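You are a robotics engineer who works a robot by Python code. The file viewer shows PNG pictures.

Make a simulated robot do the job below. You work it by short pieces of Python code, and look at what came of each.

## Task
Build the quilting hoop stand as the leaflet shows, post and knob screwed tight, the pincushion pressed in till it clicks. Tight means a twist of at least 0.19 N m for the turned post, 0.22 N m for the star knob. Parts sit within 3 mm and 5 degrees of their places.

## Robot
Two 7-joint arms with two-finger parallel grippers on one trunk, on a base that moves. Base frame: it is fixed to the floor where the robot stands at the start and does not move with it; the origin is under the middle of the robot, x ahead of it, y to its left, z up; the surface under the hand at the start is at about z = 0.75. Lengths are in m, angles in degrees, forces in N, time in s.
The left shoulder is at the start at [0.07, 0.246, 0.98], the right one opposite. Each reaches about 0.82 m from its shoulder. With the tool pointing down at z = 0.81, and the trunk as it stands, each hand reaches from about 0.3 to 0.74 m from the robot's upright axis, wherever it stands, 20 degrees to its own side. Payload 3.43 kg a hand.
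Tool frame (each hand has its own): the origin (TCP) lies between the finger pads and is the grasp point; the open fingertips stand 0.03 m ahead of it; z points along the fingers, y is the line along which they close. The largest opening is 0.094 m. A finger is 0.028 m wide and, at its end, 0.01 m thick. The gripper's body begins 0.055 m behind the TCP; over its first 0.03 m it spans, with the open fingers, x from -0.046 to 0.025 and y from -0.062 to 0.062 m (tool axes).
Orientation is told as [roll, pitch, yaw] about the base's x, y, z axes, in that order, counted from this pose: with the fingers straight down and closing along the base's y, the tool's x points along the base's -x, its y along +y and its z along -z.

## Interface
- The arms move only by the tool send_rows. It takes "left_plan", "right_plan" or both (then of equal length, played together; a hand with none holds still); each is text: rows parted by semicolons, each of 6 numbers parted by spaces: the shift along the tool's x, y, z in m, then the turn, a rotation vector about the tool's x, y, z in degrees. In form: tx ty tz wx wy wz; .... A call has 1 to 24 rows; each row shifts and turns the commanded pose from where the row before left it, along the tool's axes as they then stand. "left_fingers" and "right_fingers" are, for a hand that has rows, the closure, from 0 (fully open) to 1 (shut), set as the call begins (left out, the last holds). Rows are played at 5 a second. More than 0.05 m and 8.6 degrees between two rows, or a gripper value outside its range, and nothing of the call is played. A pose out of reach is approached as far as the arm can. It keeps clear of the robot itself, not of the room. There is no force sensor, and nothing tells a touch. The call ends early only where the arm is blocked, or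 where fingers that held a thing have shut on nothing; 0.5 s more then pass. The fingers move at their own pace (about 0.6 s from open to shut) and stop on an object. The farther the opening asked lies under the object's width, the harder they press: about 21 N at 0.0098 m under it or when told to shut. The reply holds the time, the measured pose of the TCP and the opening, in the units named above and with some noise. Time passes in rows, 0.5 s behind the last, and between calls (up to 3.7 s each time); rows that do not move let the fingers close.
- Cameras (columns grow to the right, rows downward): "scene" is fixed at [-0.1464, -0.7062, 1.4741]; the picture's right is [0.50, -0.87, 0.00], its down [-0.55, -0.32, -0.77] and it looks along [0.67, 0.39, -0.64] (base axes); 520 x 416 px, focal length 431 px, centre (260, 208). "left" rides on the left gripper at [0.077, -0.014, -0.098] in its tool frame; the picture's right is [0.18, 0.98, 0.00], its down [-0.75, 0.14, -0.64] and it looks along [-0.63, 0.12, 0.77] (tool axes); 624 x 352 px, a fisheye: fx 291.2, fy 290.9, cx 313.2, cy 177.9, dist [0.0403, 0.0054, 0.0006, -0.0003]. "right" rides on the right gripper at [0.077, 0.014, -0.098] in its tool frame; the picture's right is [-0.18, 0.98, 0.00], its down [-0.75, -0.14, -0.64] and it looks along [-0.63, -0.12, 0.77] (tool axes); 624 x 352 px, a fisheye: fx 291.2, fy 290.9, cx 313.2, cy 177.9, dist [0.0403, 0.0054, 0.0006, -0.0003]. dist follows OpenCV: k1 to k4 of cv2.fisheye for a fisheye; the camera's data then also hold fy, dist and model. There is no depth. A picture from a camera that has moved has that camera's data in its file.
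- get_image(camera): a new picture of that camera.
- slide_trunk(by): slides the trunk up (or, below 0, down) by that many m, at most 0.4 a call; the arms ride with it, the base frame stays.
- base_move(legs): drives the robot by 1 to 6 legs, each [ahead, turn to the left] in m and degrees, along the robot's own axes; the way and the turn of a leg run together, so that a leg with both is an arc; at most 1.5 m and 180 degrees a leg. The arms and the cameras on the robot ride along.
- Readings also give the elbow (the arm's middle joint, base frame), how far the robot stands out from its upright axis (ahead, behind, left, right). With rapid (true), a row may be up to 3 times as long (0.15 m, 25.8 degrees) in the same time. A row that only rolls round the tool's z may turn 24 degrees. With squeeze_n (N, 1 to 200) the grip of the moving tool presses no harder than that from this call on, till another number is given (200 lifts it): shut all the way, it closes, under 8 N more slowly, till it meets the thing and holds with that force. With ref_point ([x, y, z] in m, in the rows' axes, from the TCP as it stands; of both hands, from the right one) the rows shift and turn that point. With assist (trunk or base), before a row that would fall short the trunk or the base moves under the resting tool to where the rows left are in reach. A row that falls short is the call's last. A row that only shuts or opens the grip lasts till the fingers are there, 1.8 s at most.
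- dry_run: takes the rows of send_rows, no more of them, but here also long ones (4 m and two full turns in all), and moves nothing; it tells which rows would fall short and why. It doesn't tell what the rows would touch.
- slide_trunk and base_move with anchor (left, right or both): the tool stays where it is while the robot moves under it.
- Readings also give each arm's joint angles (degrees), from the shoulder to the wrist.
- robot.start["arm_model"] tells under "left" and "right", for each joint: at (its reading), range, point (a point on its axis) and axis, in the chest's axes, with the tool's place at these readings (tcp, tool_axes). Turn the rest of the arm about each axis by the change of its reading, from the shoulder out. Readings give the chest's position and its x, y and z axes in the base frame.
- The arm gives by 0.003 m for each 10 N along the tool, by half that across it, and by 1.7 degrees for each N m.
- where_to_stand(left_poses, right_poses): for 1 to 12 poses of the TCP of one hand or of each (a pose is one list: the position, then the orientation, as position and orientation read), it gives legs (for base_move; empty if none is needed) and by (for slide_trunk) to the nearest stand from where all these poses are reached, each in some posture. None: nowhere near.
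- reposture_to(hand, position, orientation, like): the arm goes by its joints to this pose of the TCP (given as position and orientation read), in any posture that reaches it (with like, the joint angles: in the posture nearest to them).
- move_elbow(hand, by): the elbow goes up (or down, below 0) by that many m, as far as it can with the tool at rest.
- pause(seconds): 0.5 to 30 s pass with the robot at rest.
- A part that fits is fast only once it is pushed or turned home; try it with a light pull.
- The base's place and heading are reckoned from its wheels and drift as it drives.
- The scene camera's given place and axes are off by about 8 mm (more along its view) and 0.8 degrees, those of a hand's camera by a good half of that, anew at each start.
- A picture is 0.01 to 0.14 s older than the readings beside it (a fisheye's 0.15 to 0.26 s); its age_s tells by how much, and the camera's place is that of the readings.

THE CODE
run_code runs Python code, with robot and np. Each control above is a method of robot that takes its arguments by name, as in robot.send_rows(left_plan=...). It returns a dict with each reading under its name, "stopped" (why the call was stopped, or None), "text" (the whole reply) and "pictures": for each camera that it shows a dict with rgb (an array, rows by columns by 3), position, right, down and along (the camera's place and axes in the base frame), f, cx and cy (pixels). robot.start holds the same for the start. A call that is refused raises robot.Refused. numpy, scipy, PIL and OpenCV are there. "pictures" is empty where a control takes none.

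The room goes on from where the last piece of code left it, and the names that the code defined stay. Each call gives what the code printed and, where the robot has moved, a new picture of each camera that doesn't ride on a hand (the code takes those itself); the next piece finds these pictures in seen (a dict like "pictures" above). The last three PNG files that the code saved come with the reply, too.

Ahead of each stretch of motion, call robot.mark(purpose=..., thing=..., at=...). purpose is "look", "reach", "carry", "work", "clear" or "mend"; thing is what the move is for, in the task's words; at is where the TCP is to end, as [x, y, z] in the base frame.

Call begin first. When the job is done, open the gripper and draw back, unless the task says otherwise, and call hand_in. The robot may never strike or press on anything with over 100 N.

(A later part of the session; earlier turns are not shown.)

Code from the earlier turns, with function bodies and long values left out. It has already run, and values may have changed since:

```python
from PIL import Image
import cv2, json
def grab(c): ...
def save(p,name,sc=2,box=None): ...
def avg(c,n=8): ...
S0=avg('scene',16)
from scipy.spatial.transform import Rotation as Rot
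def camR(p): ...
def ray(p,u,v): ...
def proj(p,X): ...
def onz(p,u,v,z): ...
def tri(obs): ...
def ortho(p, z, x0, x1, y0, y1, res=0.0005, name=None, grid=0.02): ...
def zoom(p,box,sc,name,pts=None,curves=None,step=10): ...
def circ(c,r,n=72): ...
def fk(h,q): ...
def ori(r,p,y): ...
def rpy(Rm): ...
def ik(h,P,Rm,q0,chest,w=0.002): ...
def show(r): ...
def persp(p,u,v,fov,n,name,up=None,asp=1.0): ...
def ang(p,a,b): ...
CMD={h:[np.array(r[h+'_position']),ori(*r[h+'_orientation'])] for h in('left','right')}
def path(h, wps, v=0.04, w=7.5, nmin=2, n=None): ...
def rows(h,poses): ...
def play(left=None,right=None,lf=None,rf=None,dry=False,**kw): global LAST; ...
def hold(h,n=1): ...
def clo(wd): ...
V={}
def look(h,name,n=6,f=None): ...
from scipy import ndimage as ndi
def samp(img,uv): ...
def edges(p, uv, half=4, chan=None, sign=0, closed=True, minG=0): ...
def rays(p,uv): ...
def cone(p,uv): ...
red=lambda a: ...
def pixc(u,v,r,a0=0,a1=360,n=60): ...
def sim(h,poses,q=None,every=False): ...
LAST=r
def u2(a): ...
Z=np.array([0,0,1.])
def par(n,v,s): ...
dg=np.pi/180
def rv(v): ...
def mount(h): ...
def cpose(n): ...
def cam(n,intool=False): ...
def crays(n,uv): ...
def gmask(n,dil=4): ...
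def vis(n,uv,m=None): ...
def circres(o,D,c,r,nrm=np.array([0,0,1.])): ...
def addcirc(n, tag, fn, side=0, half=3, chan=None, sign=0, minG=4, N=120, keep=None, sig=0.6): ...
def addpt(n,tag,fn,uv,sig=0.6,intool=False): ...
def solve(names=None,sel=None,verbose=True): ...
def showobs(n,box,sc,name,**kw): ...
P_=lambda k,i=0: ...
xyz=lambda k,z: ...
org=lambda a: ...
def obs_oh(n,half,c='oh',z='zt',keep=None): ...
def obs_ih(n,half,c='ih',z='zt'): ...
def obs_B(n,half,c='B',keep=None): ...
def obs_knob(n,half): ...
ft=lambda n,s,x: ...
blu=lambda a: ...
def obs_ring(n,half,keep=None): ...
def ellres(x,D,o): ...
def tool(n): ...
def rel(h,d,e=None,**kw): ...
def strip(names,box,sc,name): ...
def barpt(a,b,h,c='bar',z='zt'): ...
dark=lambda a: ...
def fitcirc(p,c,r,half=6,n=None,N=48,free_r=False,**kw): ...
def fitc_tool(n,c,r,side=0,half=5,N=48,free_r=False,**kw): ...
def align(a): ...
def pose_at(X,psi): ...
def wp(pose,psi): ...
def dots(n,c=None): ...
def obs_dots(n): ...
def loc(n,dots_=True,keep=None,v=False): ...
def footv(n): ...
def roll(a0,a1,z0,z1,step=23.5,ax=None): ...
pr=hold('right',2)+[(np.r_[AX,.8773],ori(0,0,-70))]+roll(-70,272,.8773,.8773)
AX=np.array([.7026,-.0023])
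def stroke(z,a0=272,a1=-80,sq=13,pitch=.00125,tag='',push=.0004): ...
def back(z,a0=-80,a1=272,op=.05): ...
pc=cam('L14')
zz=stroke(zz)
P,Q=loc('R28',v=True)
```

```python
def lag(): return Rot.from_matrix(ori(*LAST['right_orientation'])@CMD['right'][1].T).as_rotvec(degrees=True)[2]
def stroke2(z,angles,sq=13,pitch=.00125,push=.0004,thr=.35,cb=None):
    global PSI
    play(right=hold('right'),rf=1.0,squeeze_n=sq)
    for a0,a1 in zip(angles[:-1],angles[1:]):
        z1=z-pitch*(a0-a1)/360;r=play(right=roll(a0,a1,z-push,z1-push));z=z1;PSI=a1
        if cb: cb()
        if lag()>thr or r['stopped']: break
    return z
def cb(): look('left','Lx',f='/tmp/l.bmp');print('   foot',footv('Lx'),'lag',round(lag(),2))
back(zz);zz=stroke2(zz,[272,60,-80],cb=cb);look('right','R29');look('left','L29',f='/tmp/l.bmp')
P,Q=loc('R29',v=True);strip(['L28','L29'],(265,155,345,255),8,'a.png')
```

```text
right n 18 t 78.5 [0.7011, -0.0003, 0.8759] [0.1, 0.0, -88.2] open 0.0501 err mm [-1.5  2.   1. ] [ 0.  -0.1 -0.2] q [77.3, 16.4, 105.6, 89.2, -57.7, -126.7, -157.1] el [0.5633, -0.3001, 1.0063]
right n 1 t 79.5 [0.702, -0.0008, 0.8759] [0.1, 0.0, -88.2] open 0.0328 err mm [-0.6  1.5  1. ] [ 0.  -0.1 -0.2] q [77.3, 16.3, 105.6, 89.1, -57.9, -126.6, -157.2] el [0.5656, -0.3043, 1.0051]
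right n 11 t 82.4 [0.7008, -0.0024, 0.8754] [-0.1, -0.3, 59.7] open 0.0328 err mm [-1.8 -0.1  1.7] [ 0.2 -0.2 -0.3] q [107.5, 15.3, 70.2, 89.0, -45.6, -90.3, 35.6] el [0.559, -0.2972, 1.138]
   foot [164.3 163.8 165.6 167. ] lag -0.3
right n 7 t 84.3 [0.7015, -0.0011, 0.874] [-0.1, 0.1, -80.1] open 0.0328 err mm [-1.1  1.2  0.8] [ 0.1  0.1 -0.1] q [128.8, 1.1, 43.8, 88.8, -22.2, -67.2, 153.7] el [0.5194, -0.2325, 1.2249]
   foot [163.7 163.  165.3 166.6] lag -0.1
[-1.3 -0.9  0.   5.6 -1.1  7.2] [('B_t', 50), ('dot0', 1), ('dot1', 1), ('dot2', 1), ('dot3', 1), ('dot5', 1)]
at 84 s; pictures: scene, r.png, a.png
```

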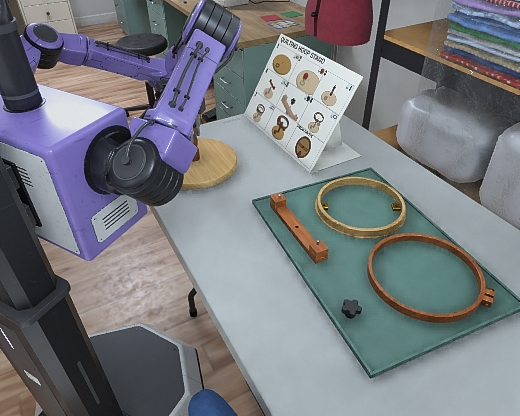

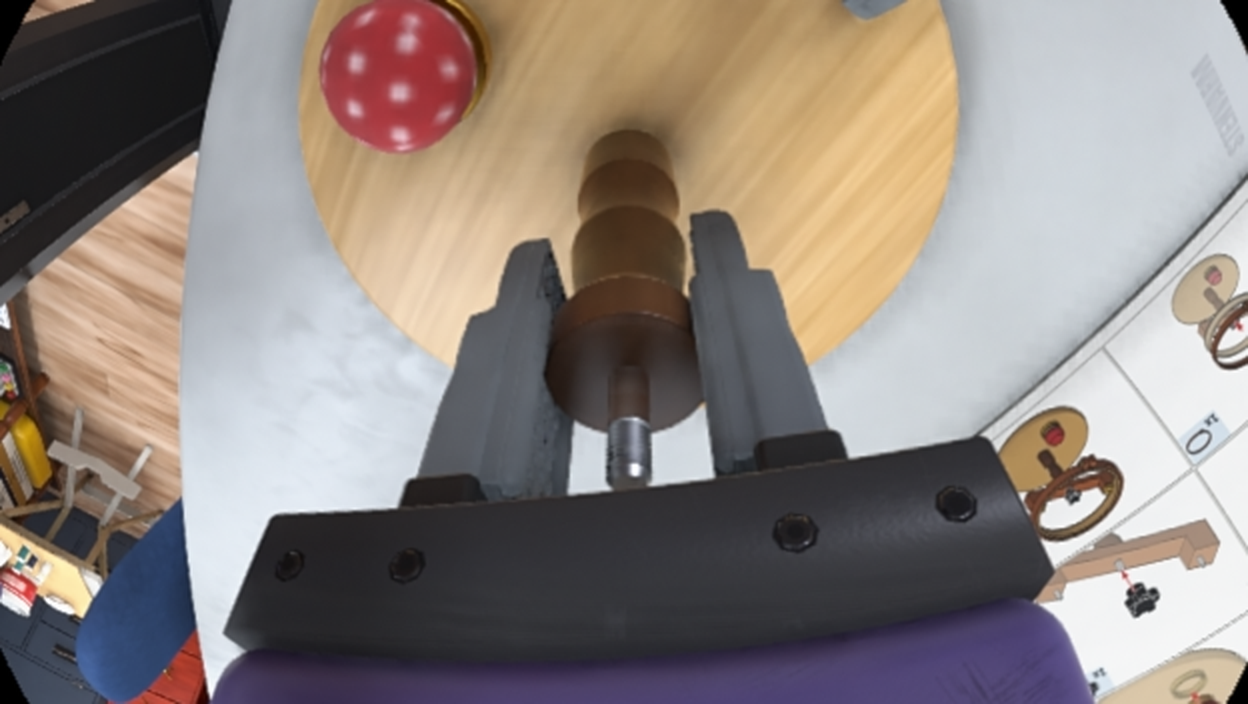

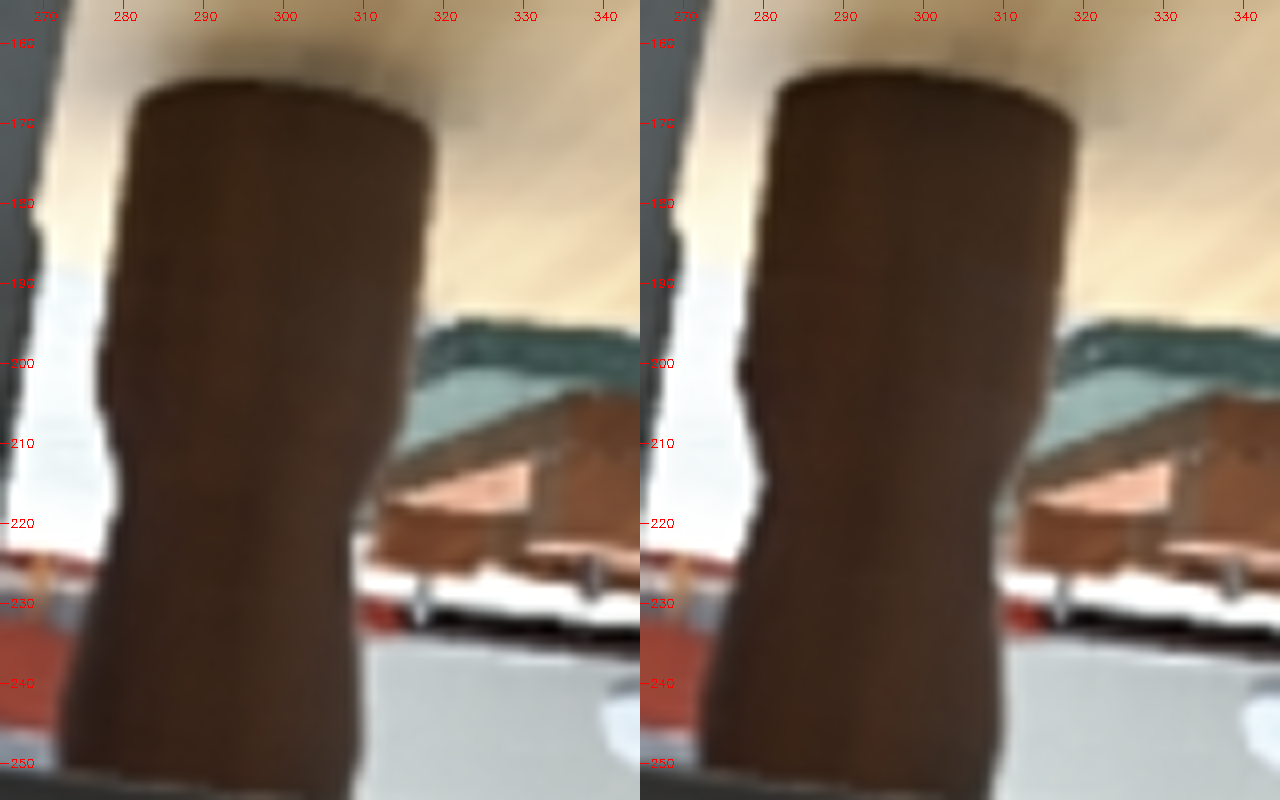

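```python
K=[0];names=[]
def cb():
    K[0]+=1;n='x%d'%K[0];look('left','L'+n,n=12,f='/tmp/l.bmp');look('right','R'+n,n=12,f='/tmp/l.bmp');names.append(n);print('   foot',footv('L'+n),'lag',round(lag(),2))
def tex(ns,box,sc,name,g=10):
    ims=[]
    for n in ns:
        a=V[n]['rgb'][box[1]:box[3],box[0]:box[2],0];a=np.log(a+5);a=128+g*80*(a-ndi.median_filter(a,9))
        ims.append(cv2.resize(np.clip(a,0,255).astype(np.uint8),None,fx=sc,fy=sc,interpolation=cv2.INTER_CUBIC))
    Image.fromarray(np.hstack(ims)).save(name)
back(zz);zz=stroke2(zz,[272,184,96,8,-80],cb=cb,thr=.3)
tex(['L'+n for n in names],(270,155,325,255),6,'a.png');tex(['R'+n for n in names],(270,60,360,250),4,'b.png')
```

```text
right n 18 t 88.8 [0.7016, -0.0015, 0.8739] [-0.1, 0.0, -88.0] open 0.0495 err mm [-1.   0.8  0.3] [-0.   0.1 -0. ] q [76.8, 16.2, 105.9, 88.9, -58.0, -127.0, -157.3] el [0.5605, -0.2991, 1.0057]
right n 1 t 89.8 [0.7015, -0.0012, 0.8741] [0.0, 0.0, -88.0] open 0.033 err mm [-1.1  1.1  0.5] [ 0.  0. -0.] q [76.9, 16.3, 105.8, 89.0, -58.0, -126.9, -157.3] el [0.5605, -0.2991, 1.0057]
right n 5 t 91.5 [0.7013, -0.0012, 0.8736] [0.0, -0.3, -175.9] open 0.0328 err mm [-1.3  1.1  0.7] [-0.   0.3  0.1] q [88.5, 17.9, 91.8, 88.8, -55.0, -111.5, -77.0] el [0.5634, -0.3038, 1.0588]
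   foot [163.2 162.8 164.8 166.3] lag 0.1
right n 5 t 93.1 [0.7014, -0.0009, 0.8735] [-0.3, 0.0, 96.2] open 0.0328 err mm [-1.2  1.4  0.9] [ 0.  -0.3  0.2] q [101.6, 16.8, 76.9, 89.2, -49.5, -96.6, 3.2] el [0.5633, -0.3045, 1.1111]
   foot [163.  162.6 164.5 165.8] lag 0.2
right n 5 t 94.6 [0.7035, -0.001, 0.8733] [0.0, -0.1, 8.1] open 0.0328 err mm [0.9 1.3 1. ] [ 0.  -0.1  0.1] q [114.5, 11.8, 61.3, 88.7, -40.2, -82.2, 81.3] el [0.5478, -0.2817, 1.1675]
   foot [163.  162.8 164.8 166. ] lag 0.1
right n 5 t 96.2 [0.7031, -0.0007, 0.8735] [-0.1, 0.1, -79.7] open 0.0329 err mm [0.5 1.6 1.5] [0.1 0.1 0.3] q [128.4, 1.3, 44.2, 88.8, -22.7, -67.5, 153.8] el [0.5194, -0.2327, 1.2236]
   foot [163.  162.8 164.6 165.8] lag 0.3
at 96 s; pictures: scene, a.png, b.png
```

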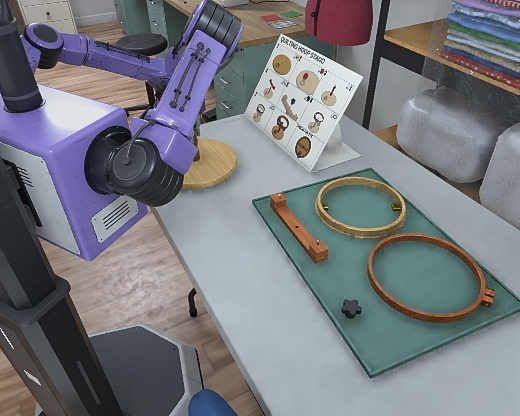

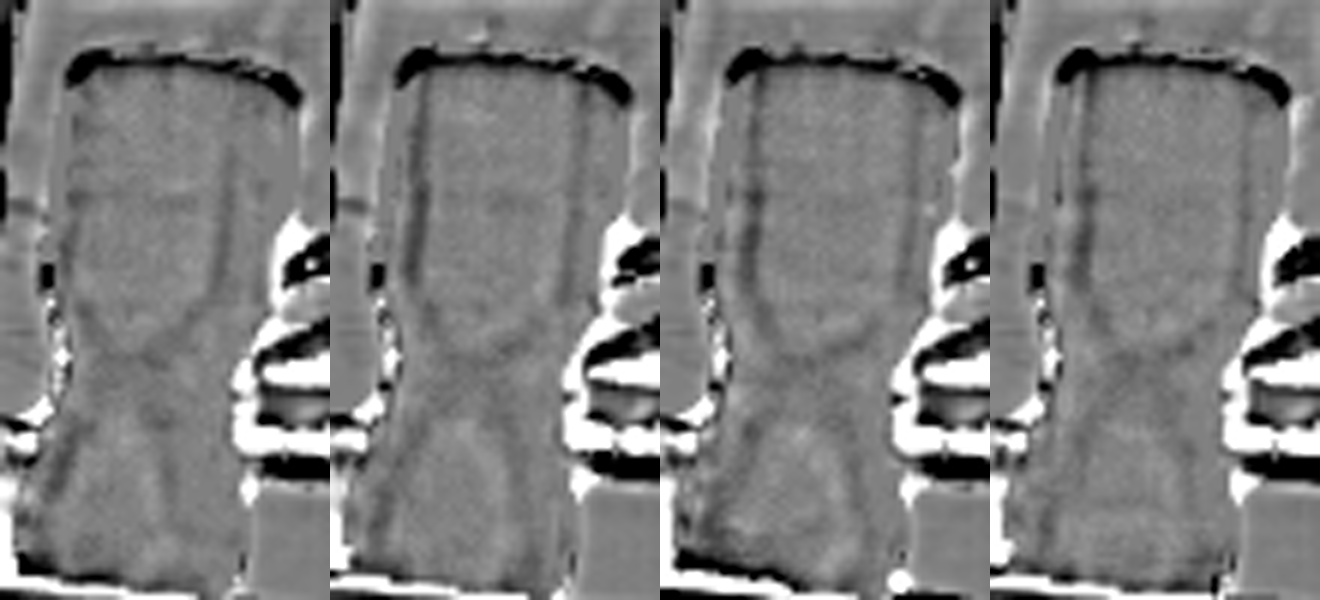

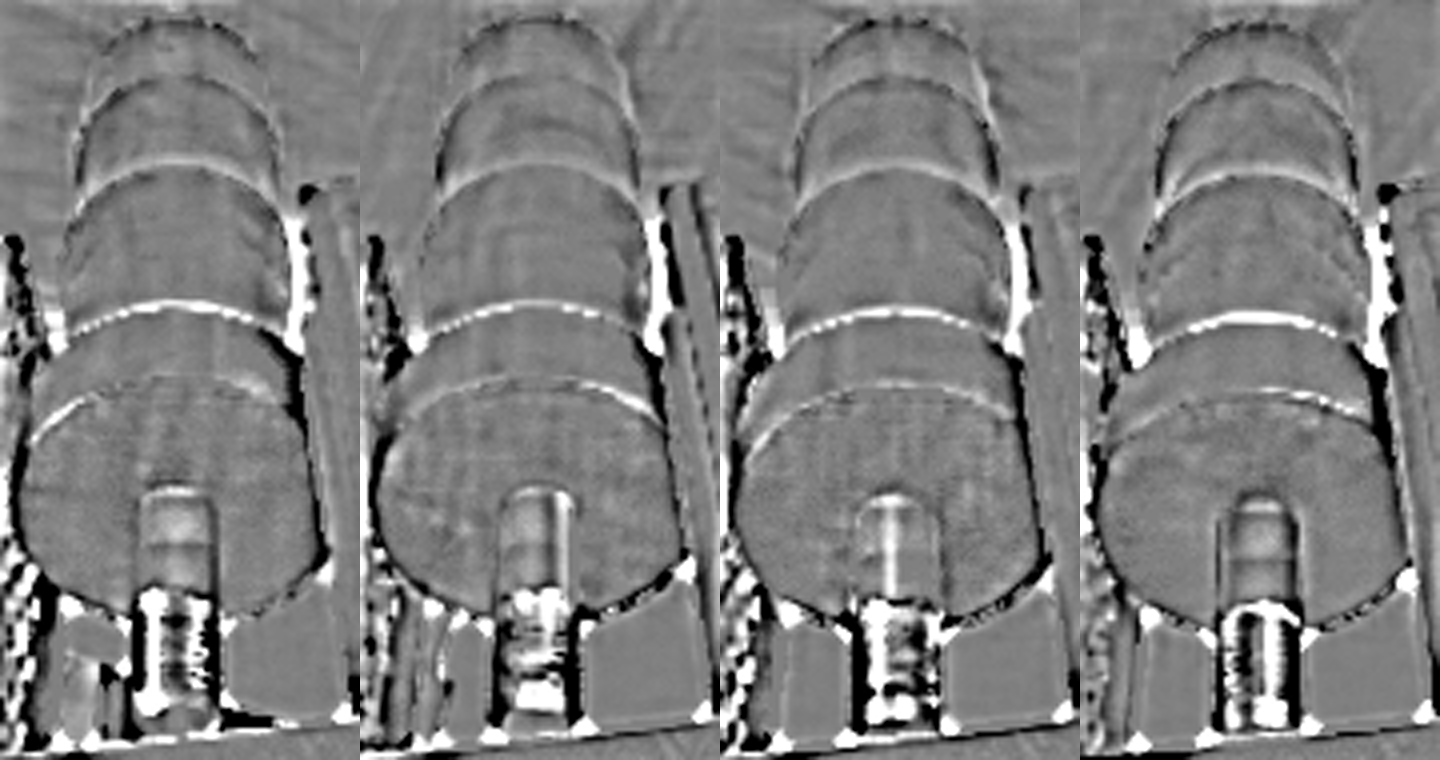

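```python
z_=CMD['right'][0][2]
r=play(right=hold('right',3)+[(np.r_[AX,z_],ori(0,0,a)) for a in(-83,-87,-91,-95)],rf=1.0,squeeze_n=200);cb()
tex(['L'+n for n in names[-3:]],(270,155,325,255),6,'a.png');save(V['R'+names[-1]],'r.png')
for n in names: P,Q=loc('R'+n);print(n,rpy(Q),rpy(V['R'+n]['cmd'][1]))
for n in('R27','R28','R29'): print(n,rpy(tool(n)[1]))
```

```text
right n 7 t 98.1 [0.7031, -0.0009, 0.8735] [0.0, 0.1, -94.4] open 0.0328 err mm [0.5 1.4 1.5] [ 0.1 -0.   0.6] q [133.1, -3.8, 38.0, 89.0, -13.8, -62.8, 160.9] el [0.5074, -0.2097, 1.2395]
   foot [163.  162.6 164.5 165.8] lag 0.6
x1 [  -0.3176   -0.1678 -175.6796] [   0.    0. -176.]
x2 [-0.4578  0.0257 96.3263] [ 0.  0. 96.]
x3 [ 0.0748 -0.0797  8.3968] [0. 0. 8.]
x4 [ -0.109    0.3635 -79.3103] [  0.   0. -80.]
x5 [ -0.103    0.4113 -93.9661] [  0.   0. -95.]
R27 [  0.118    0.4154 -79.6636]
R28 [  0.0063   0.3509 -79.7819]
R29 [  0.0199   0.4034 -79.6888]
at 98 s; pictures: scene, a.png, r.png
```

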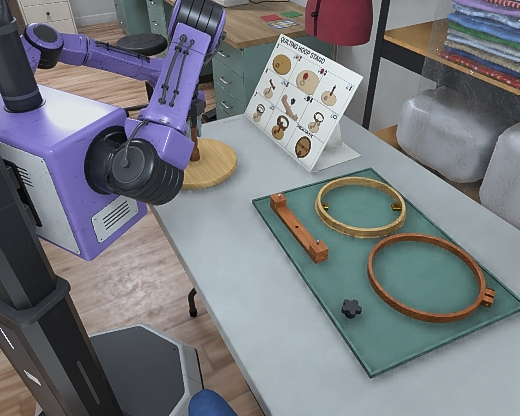

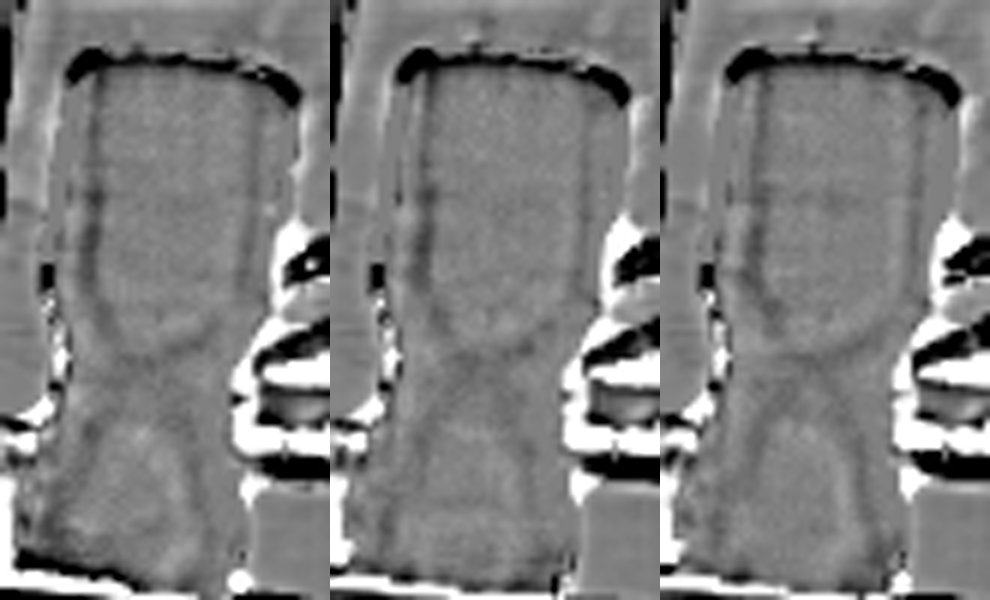

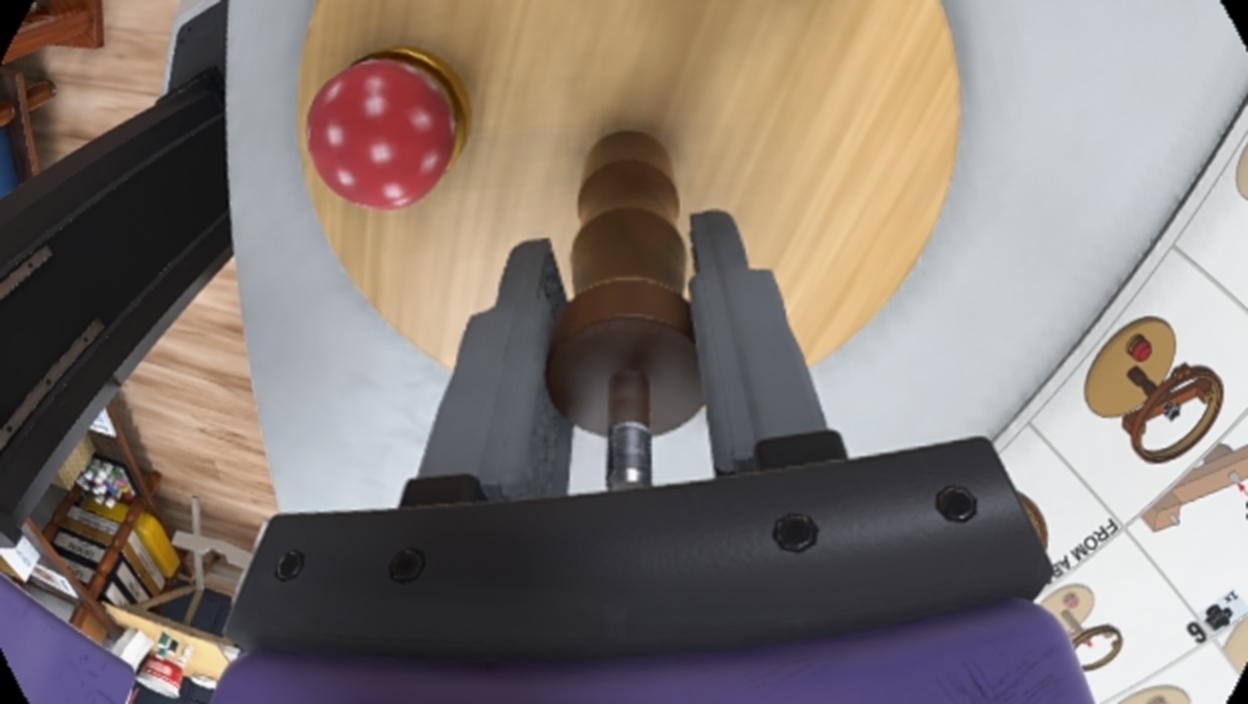

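```python
C=np.array([.7007,-.0009,.7735])
def lpose(d,tau,psi,pit=0,t=.105,dz=0,op=0):
    Q=ori(-tau,pit,psi);cs=np.array([[x,op/2+.01,.03] for x in(-.014,.014)])@Q.T;low=cs.mean(0);low[2]=cs[:,2].min()
    return C+t*u2(d)+dz*Z-low,Q
keyp={'stud':C+.137*Z,'pinL':C+.094*u2(58)+.157*Z,'pinR':C-.094*u2(58)+.157*Z,'hL':C+.12*u2(40)+.185*Z,'hR':C+.12*u2(200)+.185*Z,'hN':C+.12*u2(120)+.165*Z}
for d,tau,psi in[(100,54,10),(100,60,10),(100,64,10),(95,60,-5),(100,60,25),(100,60,40)]:
    P,Q=lpose(d,tau,psi);t_,m_=mount('left');p=dict(V['L14']);M=Q@m_;p.update(position=P+Q@t_,right=M[:,0],down=M[:,1],along=M[:,2])
    print(d,tau,psi,P,p['position'],'body low',(P+Q@[0,.062,-.055])[2].round(3),{k:proj(p,x).round().tolist() for k,x in keyp.items()})
zoom(S0,(20,10,110,115),8,'a.png');save(V['Rx1'],'b.png');save(V['Rx3'],'c.png')
```

```text
100 54 10 [0.6793 0.1206 0.7992] [0.5957 0.172  0.8669] body low 0.781 {'stud': [46.0, 100.0], 'pinL': [47.0, 267.0], 'pinR': [20.0, -11.0], 'hL': [39.0, 301.0], 'hR': [-53.0, -89.0], 'hN': [-122.0, 168.0]}
100 60 10 [0.6788 0.1232 0.7972] [0.5941 0.1811 0.8576] body low 0.771 {'stud': [66.0, 88.0], 'pinL': [53.0, 243.0], 'pinR': [48.0, -17.0], 'hL': [44.0, 276.0], 'hR': [-19.0, -91.0], 'hN': [-97.0, 133.0]}
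100 64 10 [0.6785 0.1247 0.7956] [0.5931 0.1867 0.851 ] body low 0.764 {'stud': [79.0, 80.0], 'pinL': [59.0, 228.0], 'pinR': [67.0, -20.0], 'hL': [49.0, 260.0], 'hR': [3.0, -92.0], 'hN': [-81.0, 114.0]}
95 60 -5 [0.6934 0.1246 0.7972] [0.6266 0.2025 0.8576] body low 0.771 {'stud': [71.0, 114.0], 'pinL': [50.0, 262.0], 'pinR': [57.0, 28.0], 'hL': [43.0, 308.0], 'hR': [1.0, -47.0], 'hN': [-89.0, 85.0]}
100 60 25 [0.6736 0.1215 0.7972] [0.5768 0.1556 0.8576] body low 0.771 {'stud': [57.0, 48.0], 'pinL': [48.0, 212.0], 'pinR': [37.0, -76.0], 'hL': [38.0, 235.0], 'hR': [-45.0, -153.0], 'hN': [-108.0, 164.0]}
100 60 40 [0.669  0.1186 0.7972] [0.5667 0.1264 0.8576] body low 0.771 {'stud': [46.0, 9.0], 'pinL': [42.0, 180.0], 'pinR': [24.0, -142.0], 'hL': [30.0, 195.0], 'hR': [-83.0, -219.0], 'hN': [-111.0, 203.0]}
at 98 s; pictures: a.png, b.png, c.png
```

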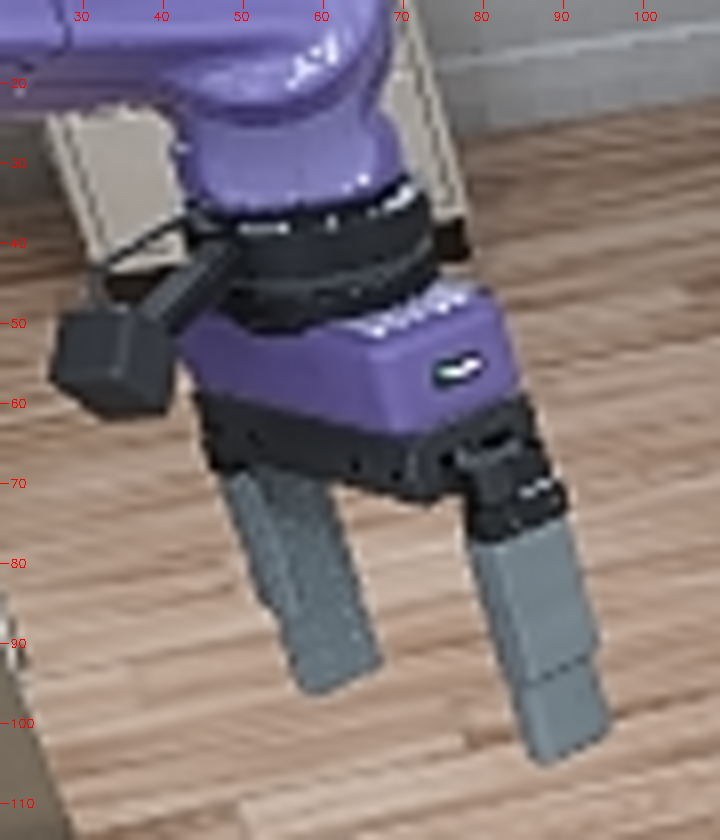

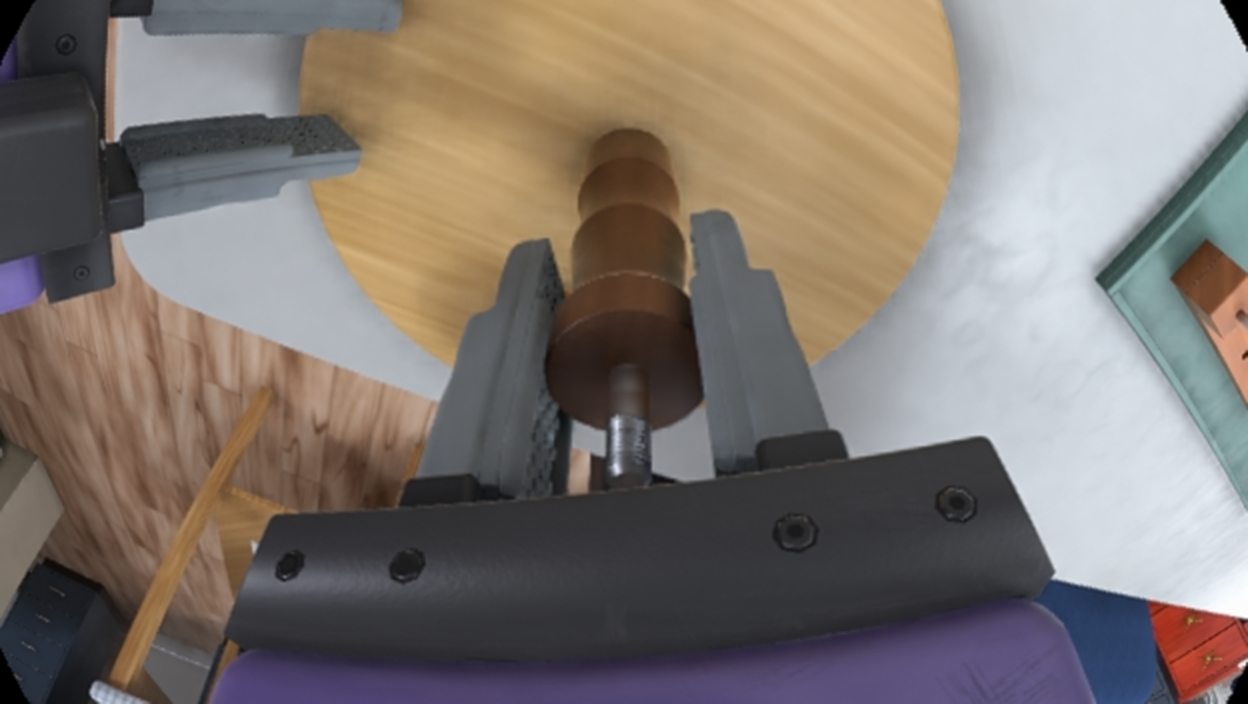

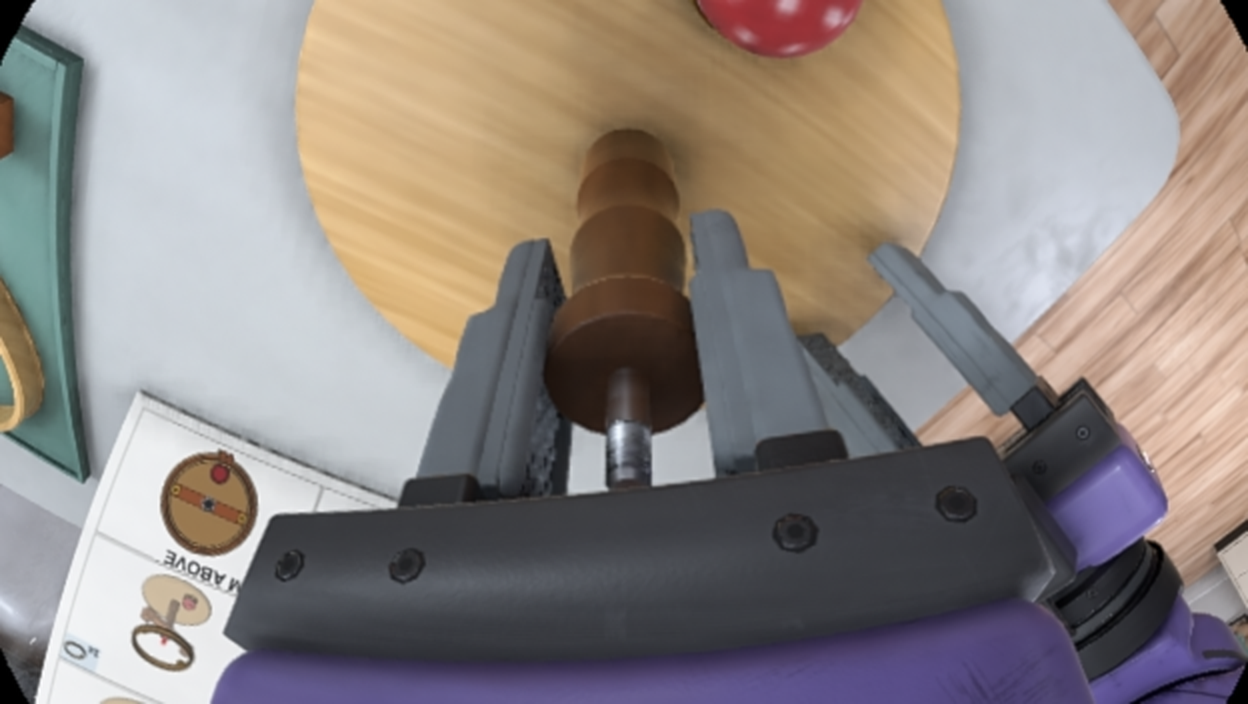

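```python
pr=hold('right',2)+path('right',[((.702,-.003,.93),(0,0,-88)),((.685,-.05,.965),(0,0,-62)),((.61,-.29,.935),(0,0,15)),((.5755,-.4005,.86),(0,0,55))],w=8.3,n=22)
LP,LQ=lpose(100,57,0,dz=.008)
pl=hold('left',2)+path('left',[(C+.122*u2(60)+.06*Z,(-4,-38,-116)),(C+.15*u2(80)+.07*Z,(-36,-27,-58)),(LP+[0,.004,.015],(-55,-3,-6)),(LP,(-57,0,0))],n=22)
print(np.array([p for p,_ in pr])[:10]);sim('right',pr);sim('left',pl,every=True);play(left=pl,right=pr,dry=True)
print([round(max(np.degrees(Rot.from_matrix(a[1].T@b[1]).magnitude()) for a,b in zip(x,x[1:])),1) for x in(pl,pr)])
```

```text
[[ 0.7026 -0.0023  0.872 ]
 [ 0.7026 -0.0023  0.872 ]
 [ 0.7026 -0.0023  0.8883]
 [ 0.7022 -0.0027  0.9208]
 [ 0.7    -0.008   0.9436]
 [ 0.6951 -0.0214  0.9559]
 [ 0.6894 -0.0375  0.9631]
 [ 0.6835 -0.0542  0.965 ]
 [ 0.6774 -0.0728  0.9645]
 [ 0.6706 -0.0937  0.9633]]
end [ 146.  104.   37.  127.  -56. -123.   16.] 0.0 [ 0.2701 -0.5317  1.0024]
[102.  23.  48.  66.   2. -81. -85.] 0.0 [0.5546 0.3364 1.0964]
[102.  23.  48.  66.   2. -81. -85.] 0.0 [0.5546 0.3364 1.0964]
[104.  23.  48.  67.   3. -82. -82.] 0.0 [0.5524 0.3392 1.1047]
[106.  24.  47.  68.   5. -84. -77.] 0.0 [0.5487 0.3436 1.1159]
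[107.  25.  46.  69.   7. -84. -72.] 0.0 [0.5464 0.3474 1.1203]
[108.  25.  44.  70.   8. -84. -68.] 0.0 [0.5435 0.3519 1.125 ]
[110.  26.  42.  72.   9. -83. -63.] 0.0 [0.5402 0.3568 1.1298]
[111.  27.  41.  73.  10. -83. -59.] 0.0 [0.5367 0.3618 1.1343]
[112.  28.  39.  75.  11. -82. -55.] 0.0 [0.5331 0.3668 1.1385]
[113.  29.  38.  77.  12. -81. -51.] 0.0 [0.5294 0.3719 1.1423]
[115.  30.  37.  79.  13. -79. -47.] 0.0 [0.5256 0.3769 1.1457]
[116.  31.  35.  81.  14. -77. -43.] 0.0 [0.5218 0.382  1.1488]
[117.  32.  34.  83.  15. -75. -40.] 0.0 [0.5178 0.3869 1.1517]
[118.  33.  33.  86.  16. -72. -37.] 0.0 [0.5137 0.3914 1.1551]
[119.  34.  31.  88.  16. -69. -34.] 0.0 [0.5097 0.3955 1.1584]
[120.  35.  30.  91.  17. -66. -31.] 0.0 [0.5059 0.3993 1.1613]
[121.  36.  29.  94.  18. -64. -28.] 0.0 [0.5024 0.4029 1.1635]
[122.  36.  28.  96.  20. -60. -26.] 0.0 [0.4992 0.4065 1.1648]
[122.  37.  27.  98.  21. -57. -24.] 0.0 [0.4964 0.4103 1.1648]
[122.  38.  26. 100.  22. -54. -22.] 0.0 [0.4938 0.4144 1.1635]
[122.  39.  26. 102.  24. -51. -21.] 0.0 [0.4915 0.419  1.1606]
[121.  41.  26. 103.  26. -48. -20.] 0.0 [0.4894 0.4242 1.1559]
[119.  42.  27. 104.  27. -44. -21.] 0.0 [0.4894 0.4287 1.147 ]
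[118.  42.  27. 104.  28. -43. -21.] 0.0 [0.4899 0.431  1.1407]
end [118.  42.  27. 104.  28. -43. -21.] 0.0 [0.4899 0.431  1.1407]
24 every row is in reach
[np.float64(5.7), np.float64(7.5)]
at 98 s; pictures: scene
```

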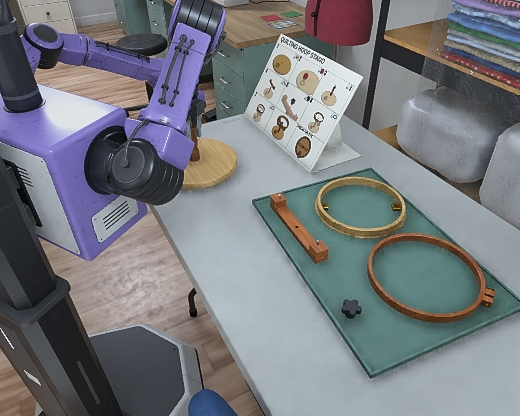

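```python
pl=path('left',[(C+.122*u2(60)+.06*Z,(-4,-38,-116)),(C+.15*u2(80)+.07*Z,(-36,-27,-58)),(LP+[0,.004,.015],(-55,-3,-6)),(LP,(-57,0,0))],n=23);pl=hold('left')+pl
robot.mark(purpose='reach',thing='crossbar',at=[0.5746,-0.400,0.791])
r=play(left=pl,right=pr,lf=1.0,rf=clo(.07));look('right','R30');look('left','L30')
```

```text
left n 24 t 103.8 [0.6826, 0.122, 0.8061] [-56.8, -0.2, -0.4] open 0.0001 err mm [ 0.1 -0.2 -0.1] [ 0.2 -0.2 -0.4] q [117.9, 42.5, 27.5, 104.3, 27.4, -42.8, -20.9] el [0.4896, 0.4334, 1.1394]
right n 24 t 103.8 [0.5759, -0.4006, 0.8589] [0.3, -0.1, 54.7] open 0.0697 err mm [ 0.4 -0.1 -1.1] [ 0.3  0.2 -0.3] q [148.8, 105.0, 34.7, 127.1, -55.3, -123.9, 16.8] el [0.2702, -0.5311, 0.9981]
at 104 s; pictures: scene, r.png, l.png
```

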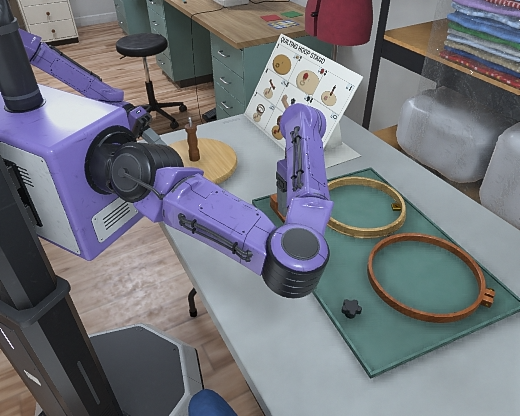

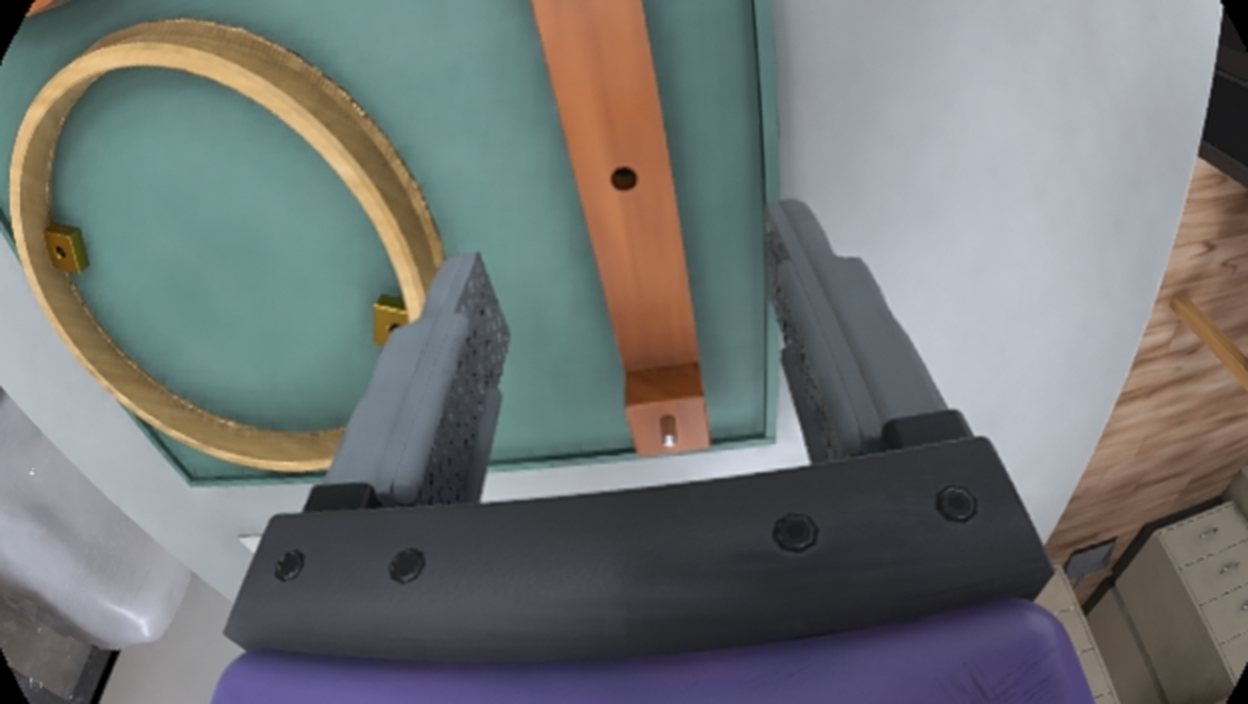

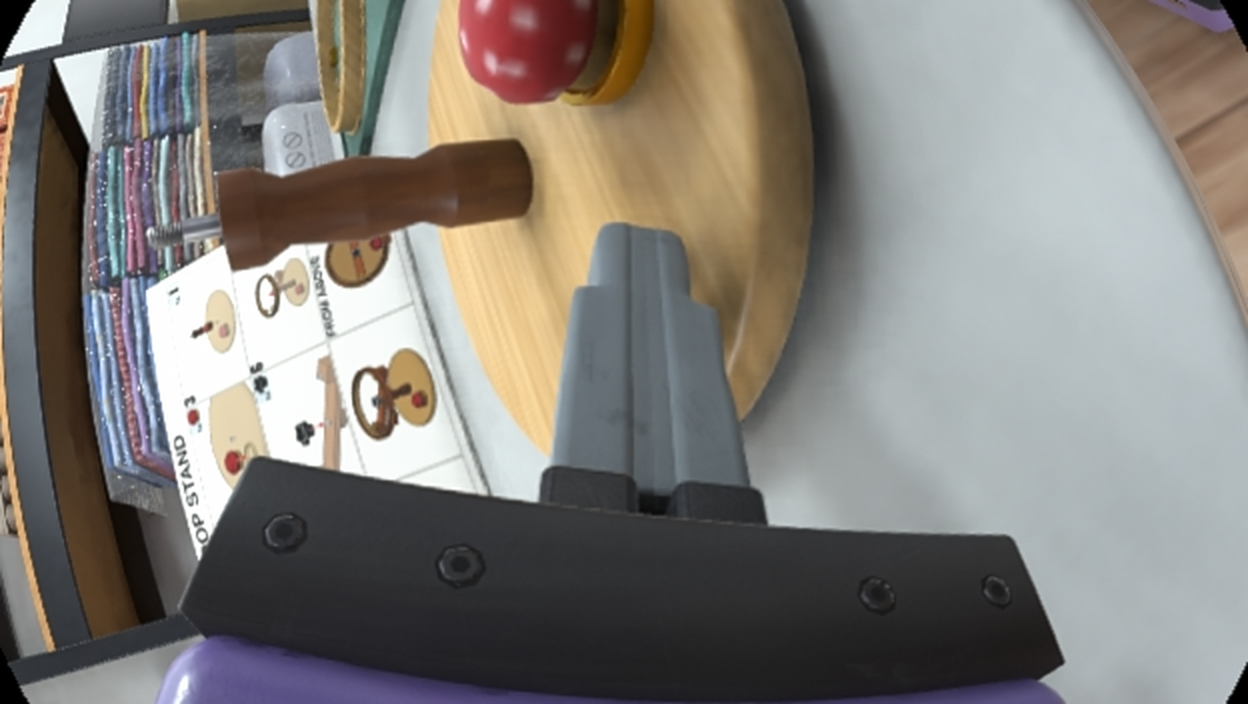

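```python
zoom(cam('R30'),(260,60,380,240),6,'a.png',pts=[barpt('0',0,'m')(),barpt('p',0,'p')()])
zoom(cam('R30'),(0,0,240,250),5,'b.png',curves=[circ(xyz('ih',P_('zt')+P_('ihd',2)),P_('ihd',1)),circ(xyz('ih',P_('zt')+P_('ihd',2)),P_('ihd',0)),circ(xyz('ih',P_('zt')),P_('ihd',0))])
zoom(cam('L30'),(50,50,280,160),6,'c.png',pts=[C+.1362*Z,C+.1096*Z,C])
```

```text
at 104 s; pictures: a.png, b.png, c.png
```

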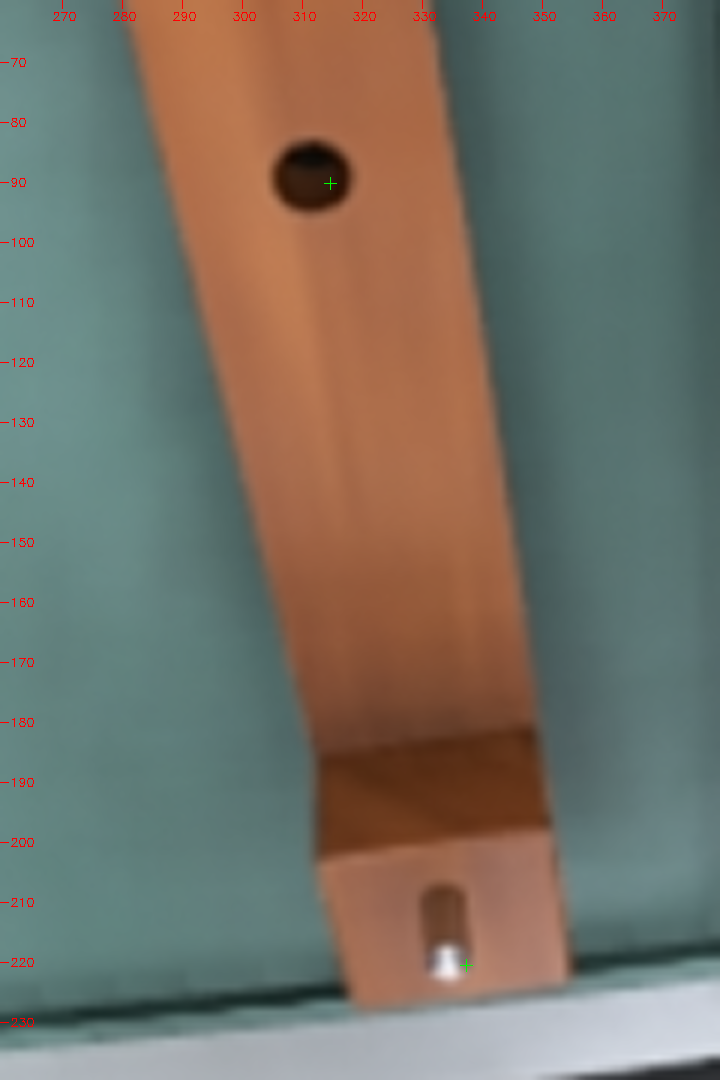

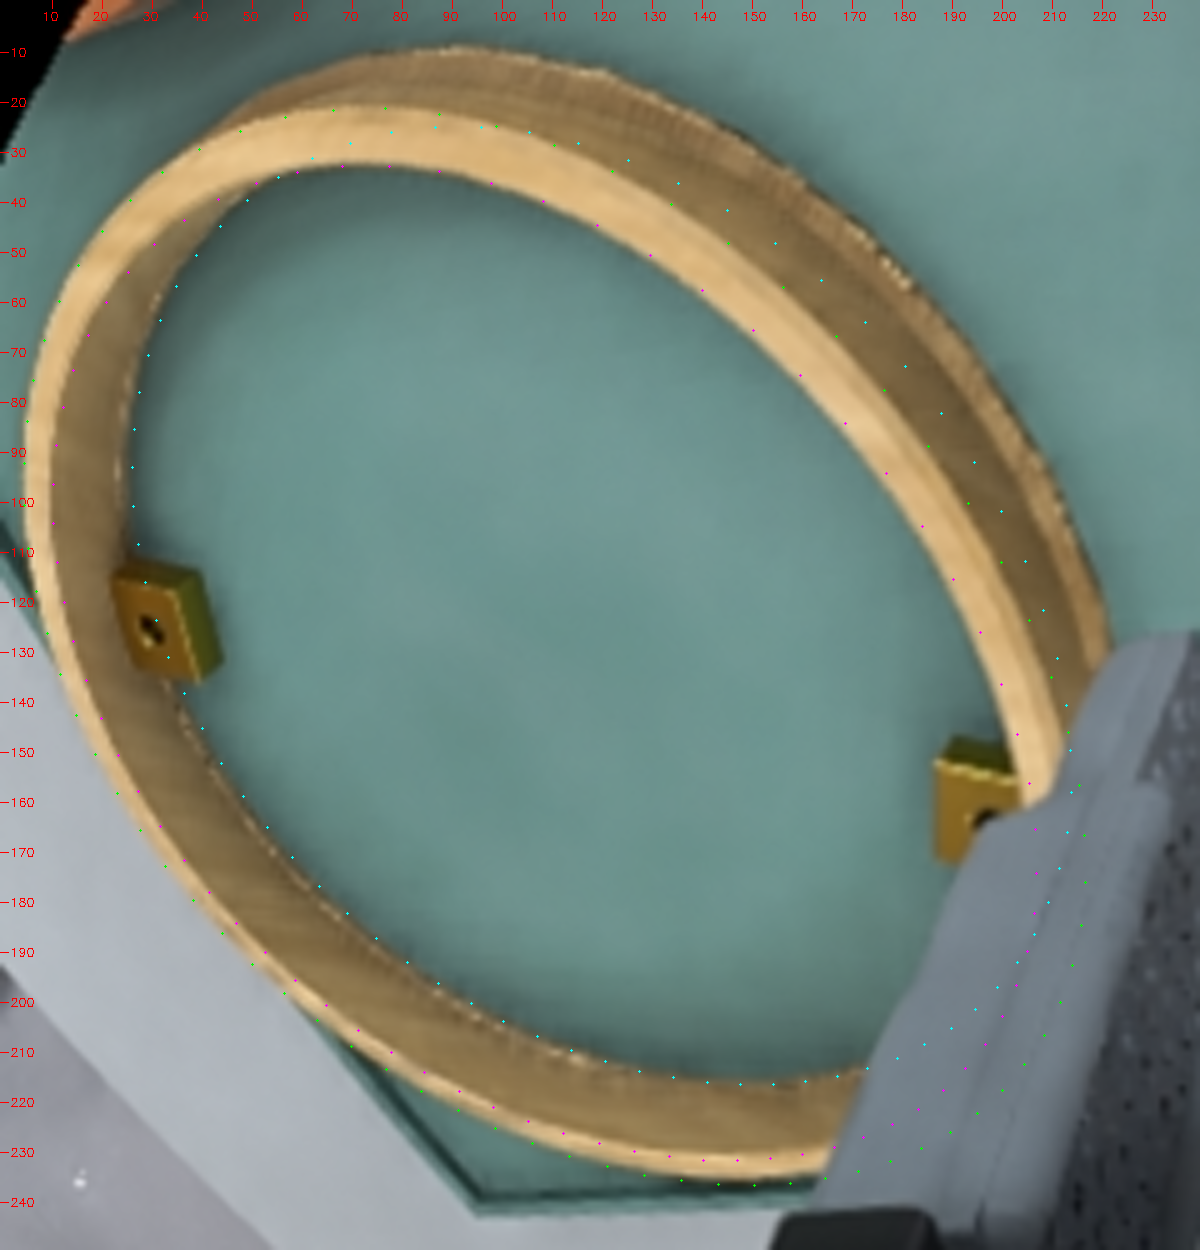

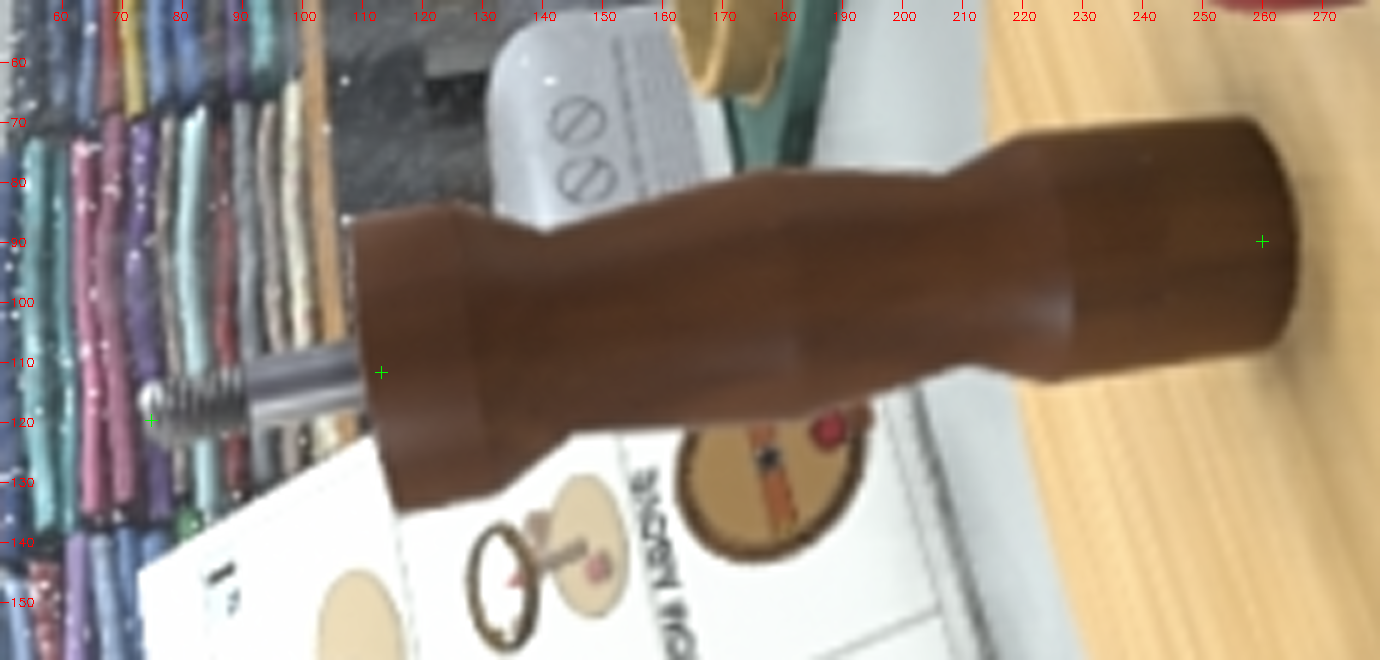

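```python
for a,b,h,u,v in[('0',0,'m',311.5,88.9),('p',0,'p',334,220.5),('i',-1,'t',311.8,203.3),('i',1,'t',351.3,197.5),('i',-1,'m',312,185.5),('i',1,'m',349,180.5),('e',-1,'t',318,228.5),('e',1,'t',355,223.3)]: addpt('R30','bar%s%d%s'%(a,b,h),barpt(a,b,h),(u,v))
par('tab',[118*dg,.0937,.008],[.2,.002,.003])
tabpt=lambda s,c='ih',z='zt':(lambda:xyz(c,P_(z)+P_('tab',2))+s*P_('tab',1)*u2(P_('tab')/dg))
addpt('R30','tab-',tabpt(-1),(29.7,125.7));addpt('R30','tab+',tabpt(1),(197.3,163.7),1);addpt('R2','tab-',tabpt(-1),(255.5,235.8));addpt('R2','tab+',tabpt(1),(343.5,187.3))
for hf in(4,2.5):
    obs_ih('R30',hf);solve(names=['vR30','ih','ihd','tab','bar','bard','vR2','vR9'],sel=lambda o:o['n'] in('R30','R2','R9','R15'),verbose=2 if hf<3 else False)
P,Q=tool('R30');off=P-CMD['right'][0];print(off,rpy(Q))
tg=xyz('bar',.791)-off*[1,1,0];p2=path('right',[(tg,(0,0,55.1))],v=.025);sim('right',p2)
r=play(left=rel('left',[0,0,-.009],n=len(p2)),right=p2,rf=clo(.06));look('right','R31');look('left','L31')
```

```text
vR30 [-1.4  1.3  0.3 -0.6 -1.4  2.4] +- [0.3 0.4 0.4 1.7 1.6 1.9]
ih [ 733.6 -506.1] +- [0.3 0.2]
ihd [103.  111.3  21.6] +- [0.2 0.3 0.3]
tab [2057.5   93.2    8.5] +- [6.4 0.6 0.6]
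bar [ 574.8 -400.1  957.1] +- [0.2 0.2 1.7]
bard [115.5  15.7  13.2  34.4  84.2  93.7  12.7] +- [0.3 0.1 0.6 0.4 0.3 0.4 0.5]
vR2 [ 1.3  0.  -1.3 -0.4  4.1  0.8] +- [0.2 0.2 0.2 0.5 1.1 0.4]
vR9 [-0.3 -1.3  0.1 -8.6 -0.2 -0.4] +- [0.2 0.1 0.3 0.7 1.7 0.8]
R9.r_ot:9/0.8 R2.r_ot:14/0.6 R2.r_it:24/0.9 R2.bar-i1t:1/0.7 R2.bar-p0p:1/0.6 R2.bari-1t:1/0.7 R9.barp0p:1/0.6 R9.bare-10:1/0.9 R9.bare1t:1/0.6 R9.bari1t:1/0.8 R30.bar00m:1/1.0 R30.bare-1t:1/0.8 R30.tab+:1/0.7
[-0.001   0.0012 -0.0008] [ 0.2143 -0.117  54.8365]
end [ 151.  109.   23.  125.  -71. -113.    8.] 0.0 [ 0.2633 -0.5242  0.974 ]
left n 5 t 105.8 [0.6824, 0.123, 0.7979] [-56.8, -0.2, -0.4] open 0.0001 err mm [-0.1  0.8  0.7] [ 0.2 -0.2 -0.4] q [116.1, 42.4, 28.1, 103.5, 27.5, -42.5, -22.0] el [0.4946, 0.4291, 1.134]
right n 5 t 105.8 [0.5761, -0.4007, 0.7904] [0.2, -0.1, 55.1] open 0.0598 err mm [ 0.4  0.6 -0.6] [0.2 0.1 0. ] q [150.6, 108.6, 22.0, 125.0, -71.0, -112.7, 8.3] el [0.2639, -0.5248, 0.9747]
at 106 s; pictures: scene, r.png, l.png
```

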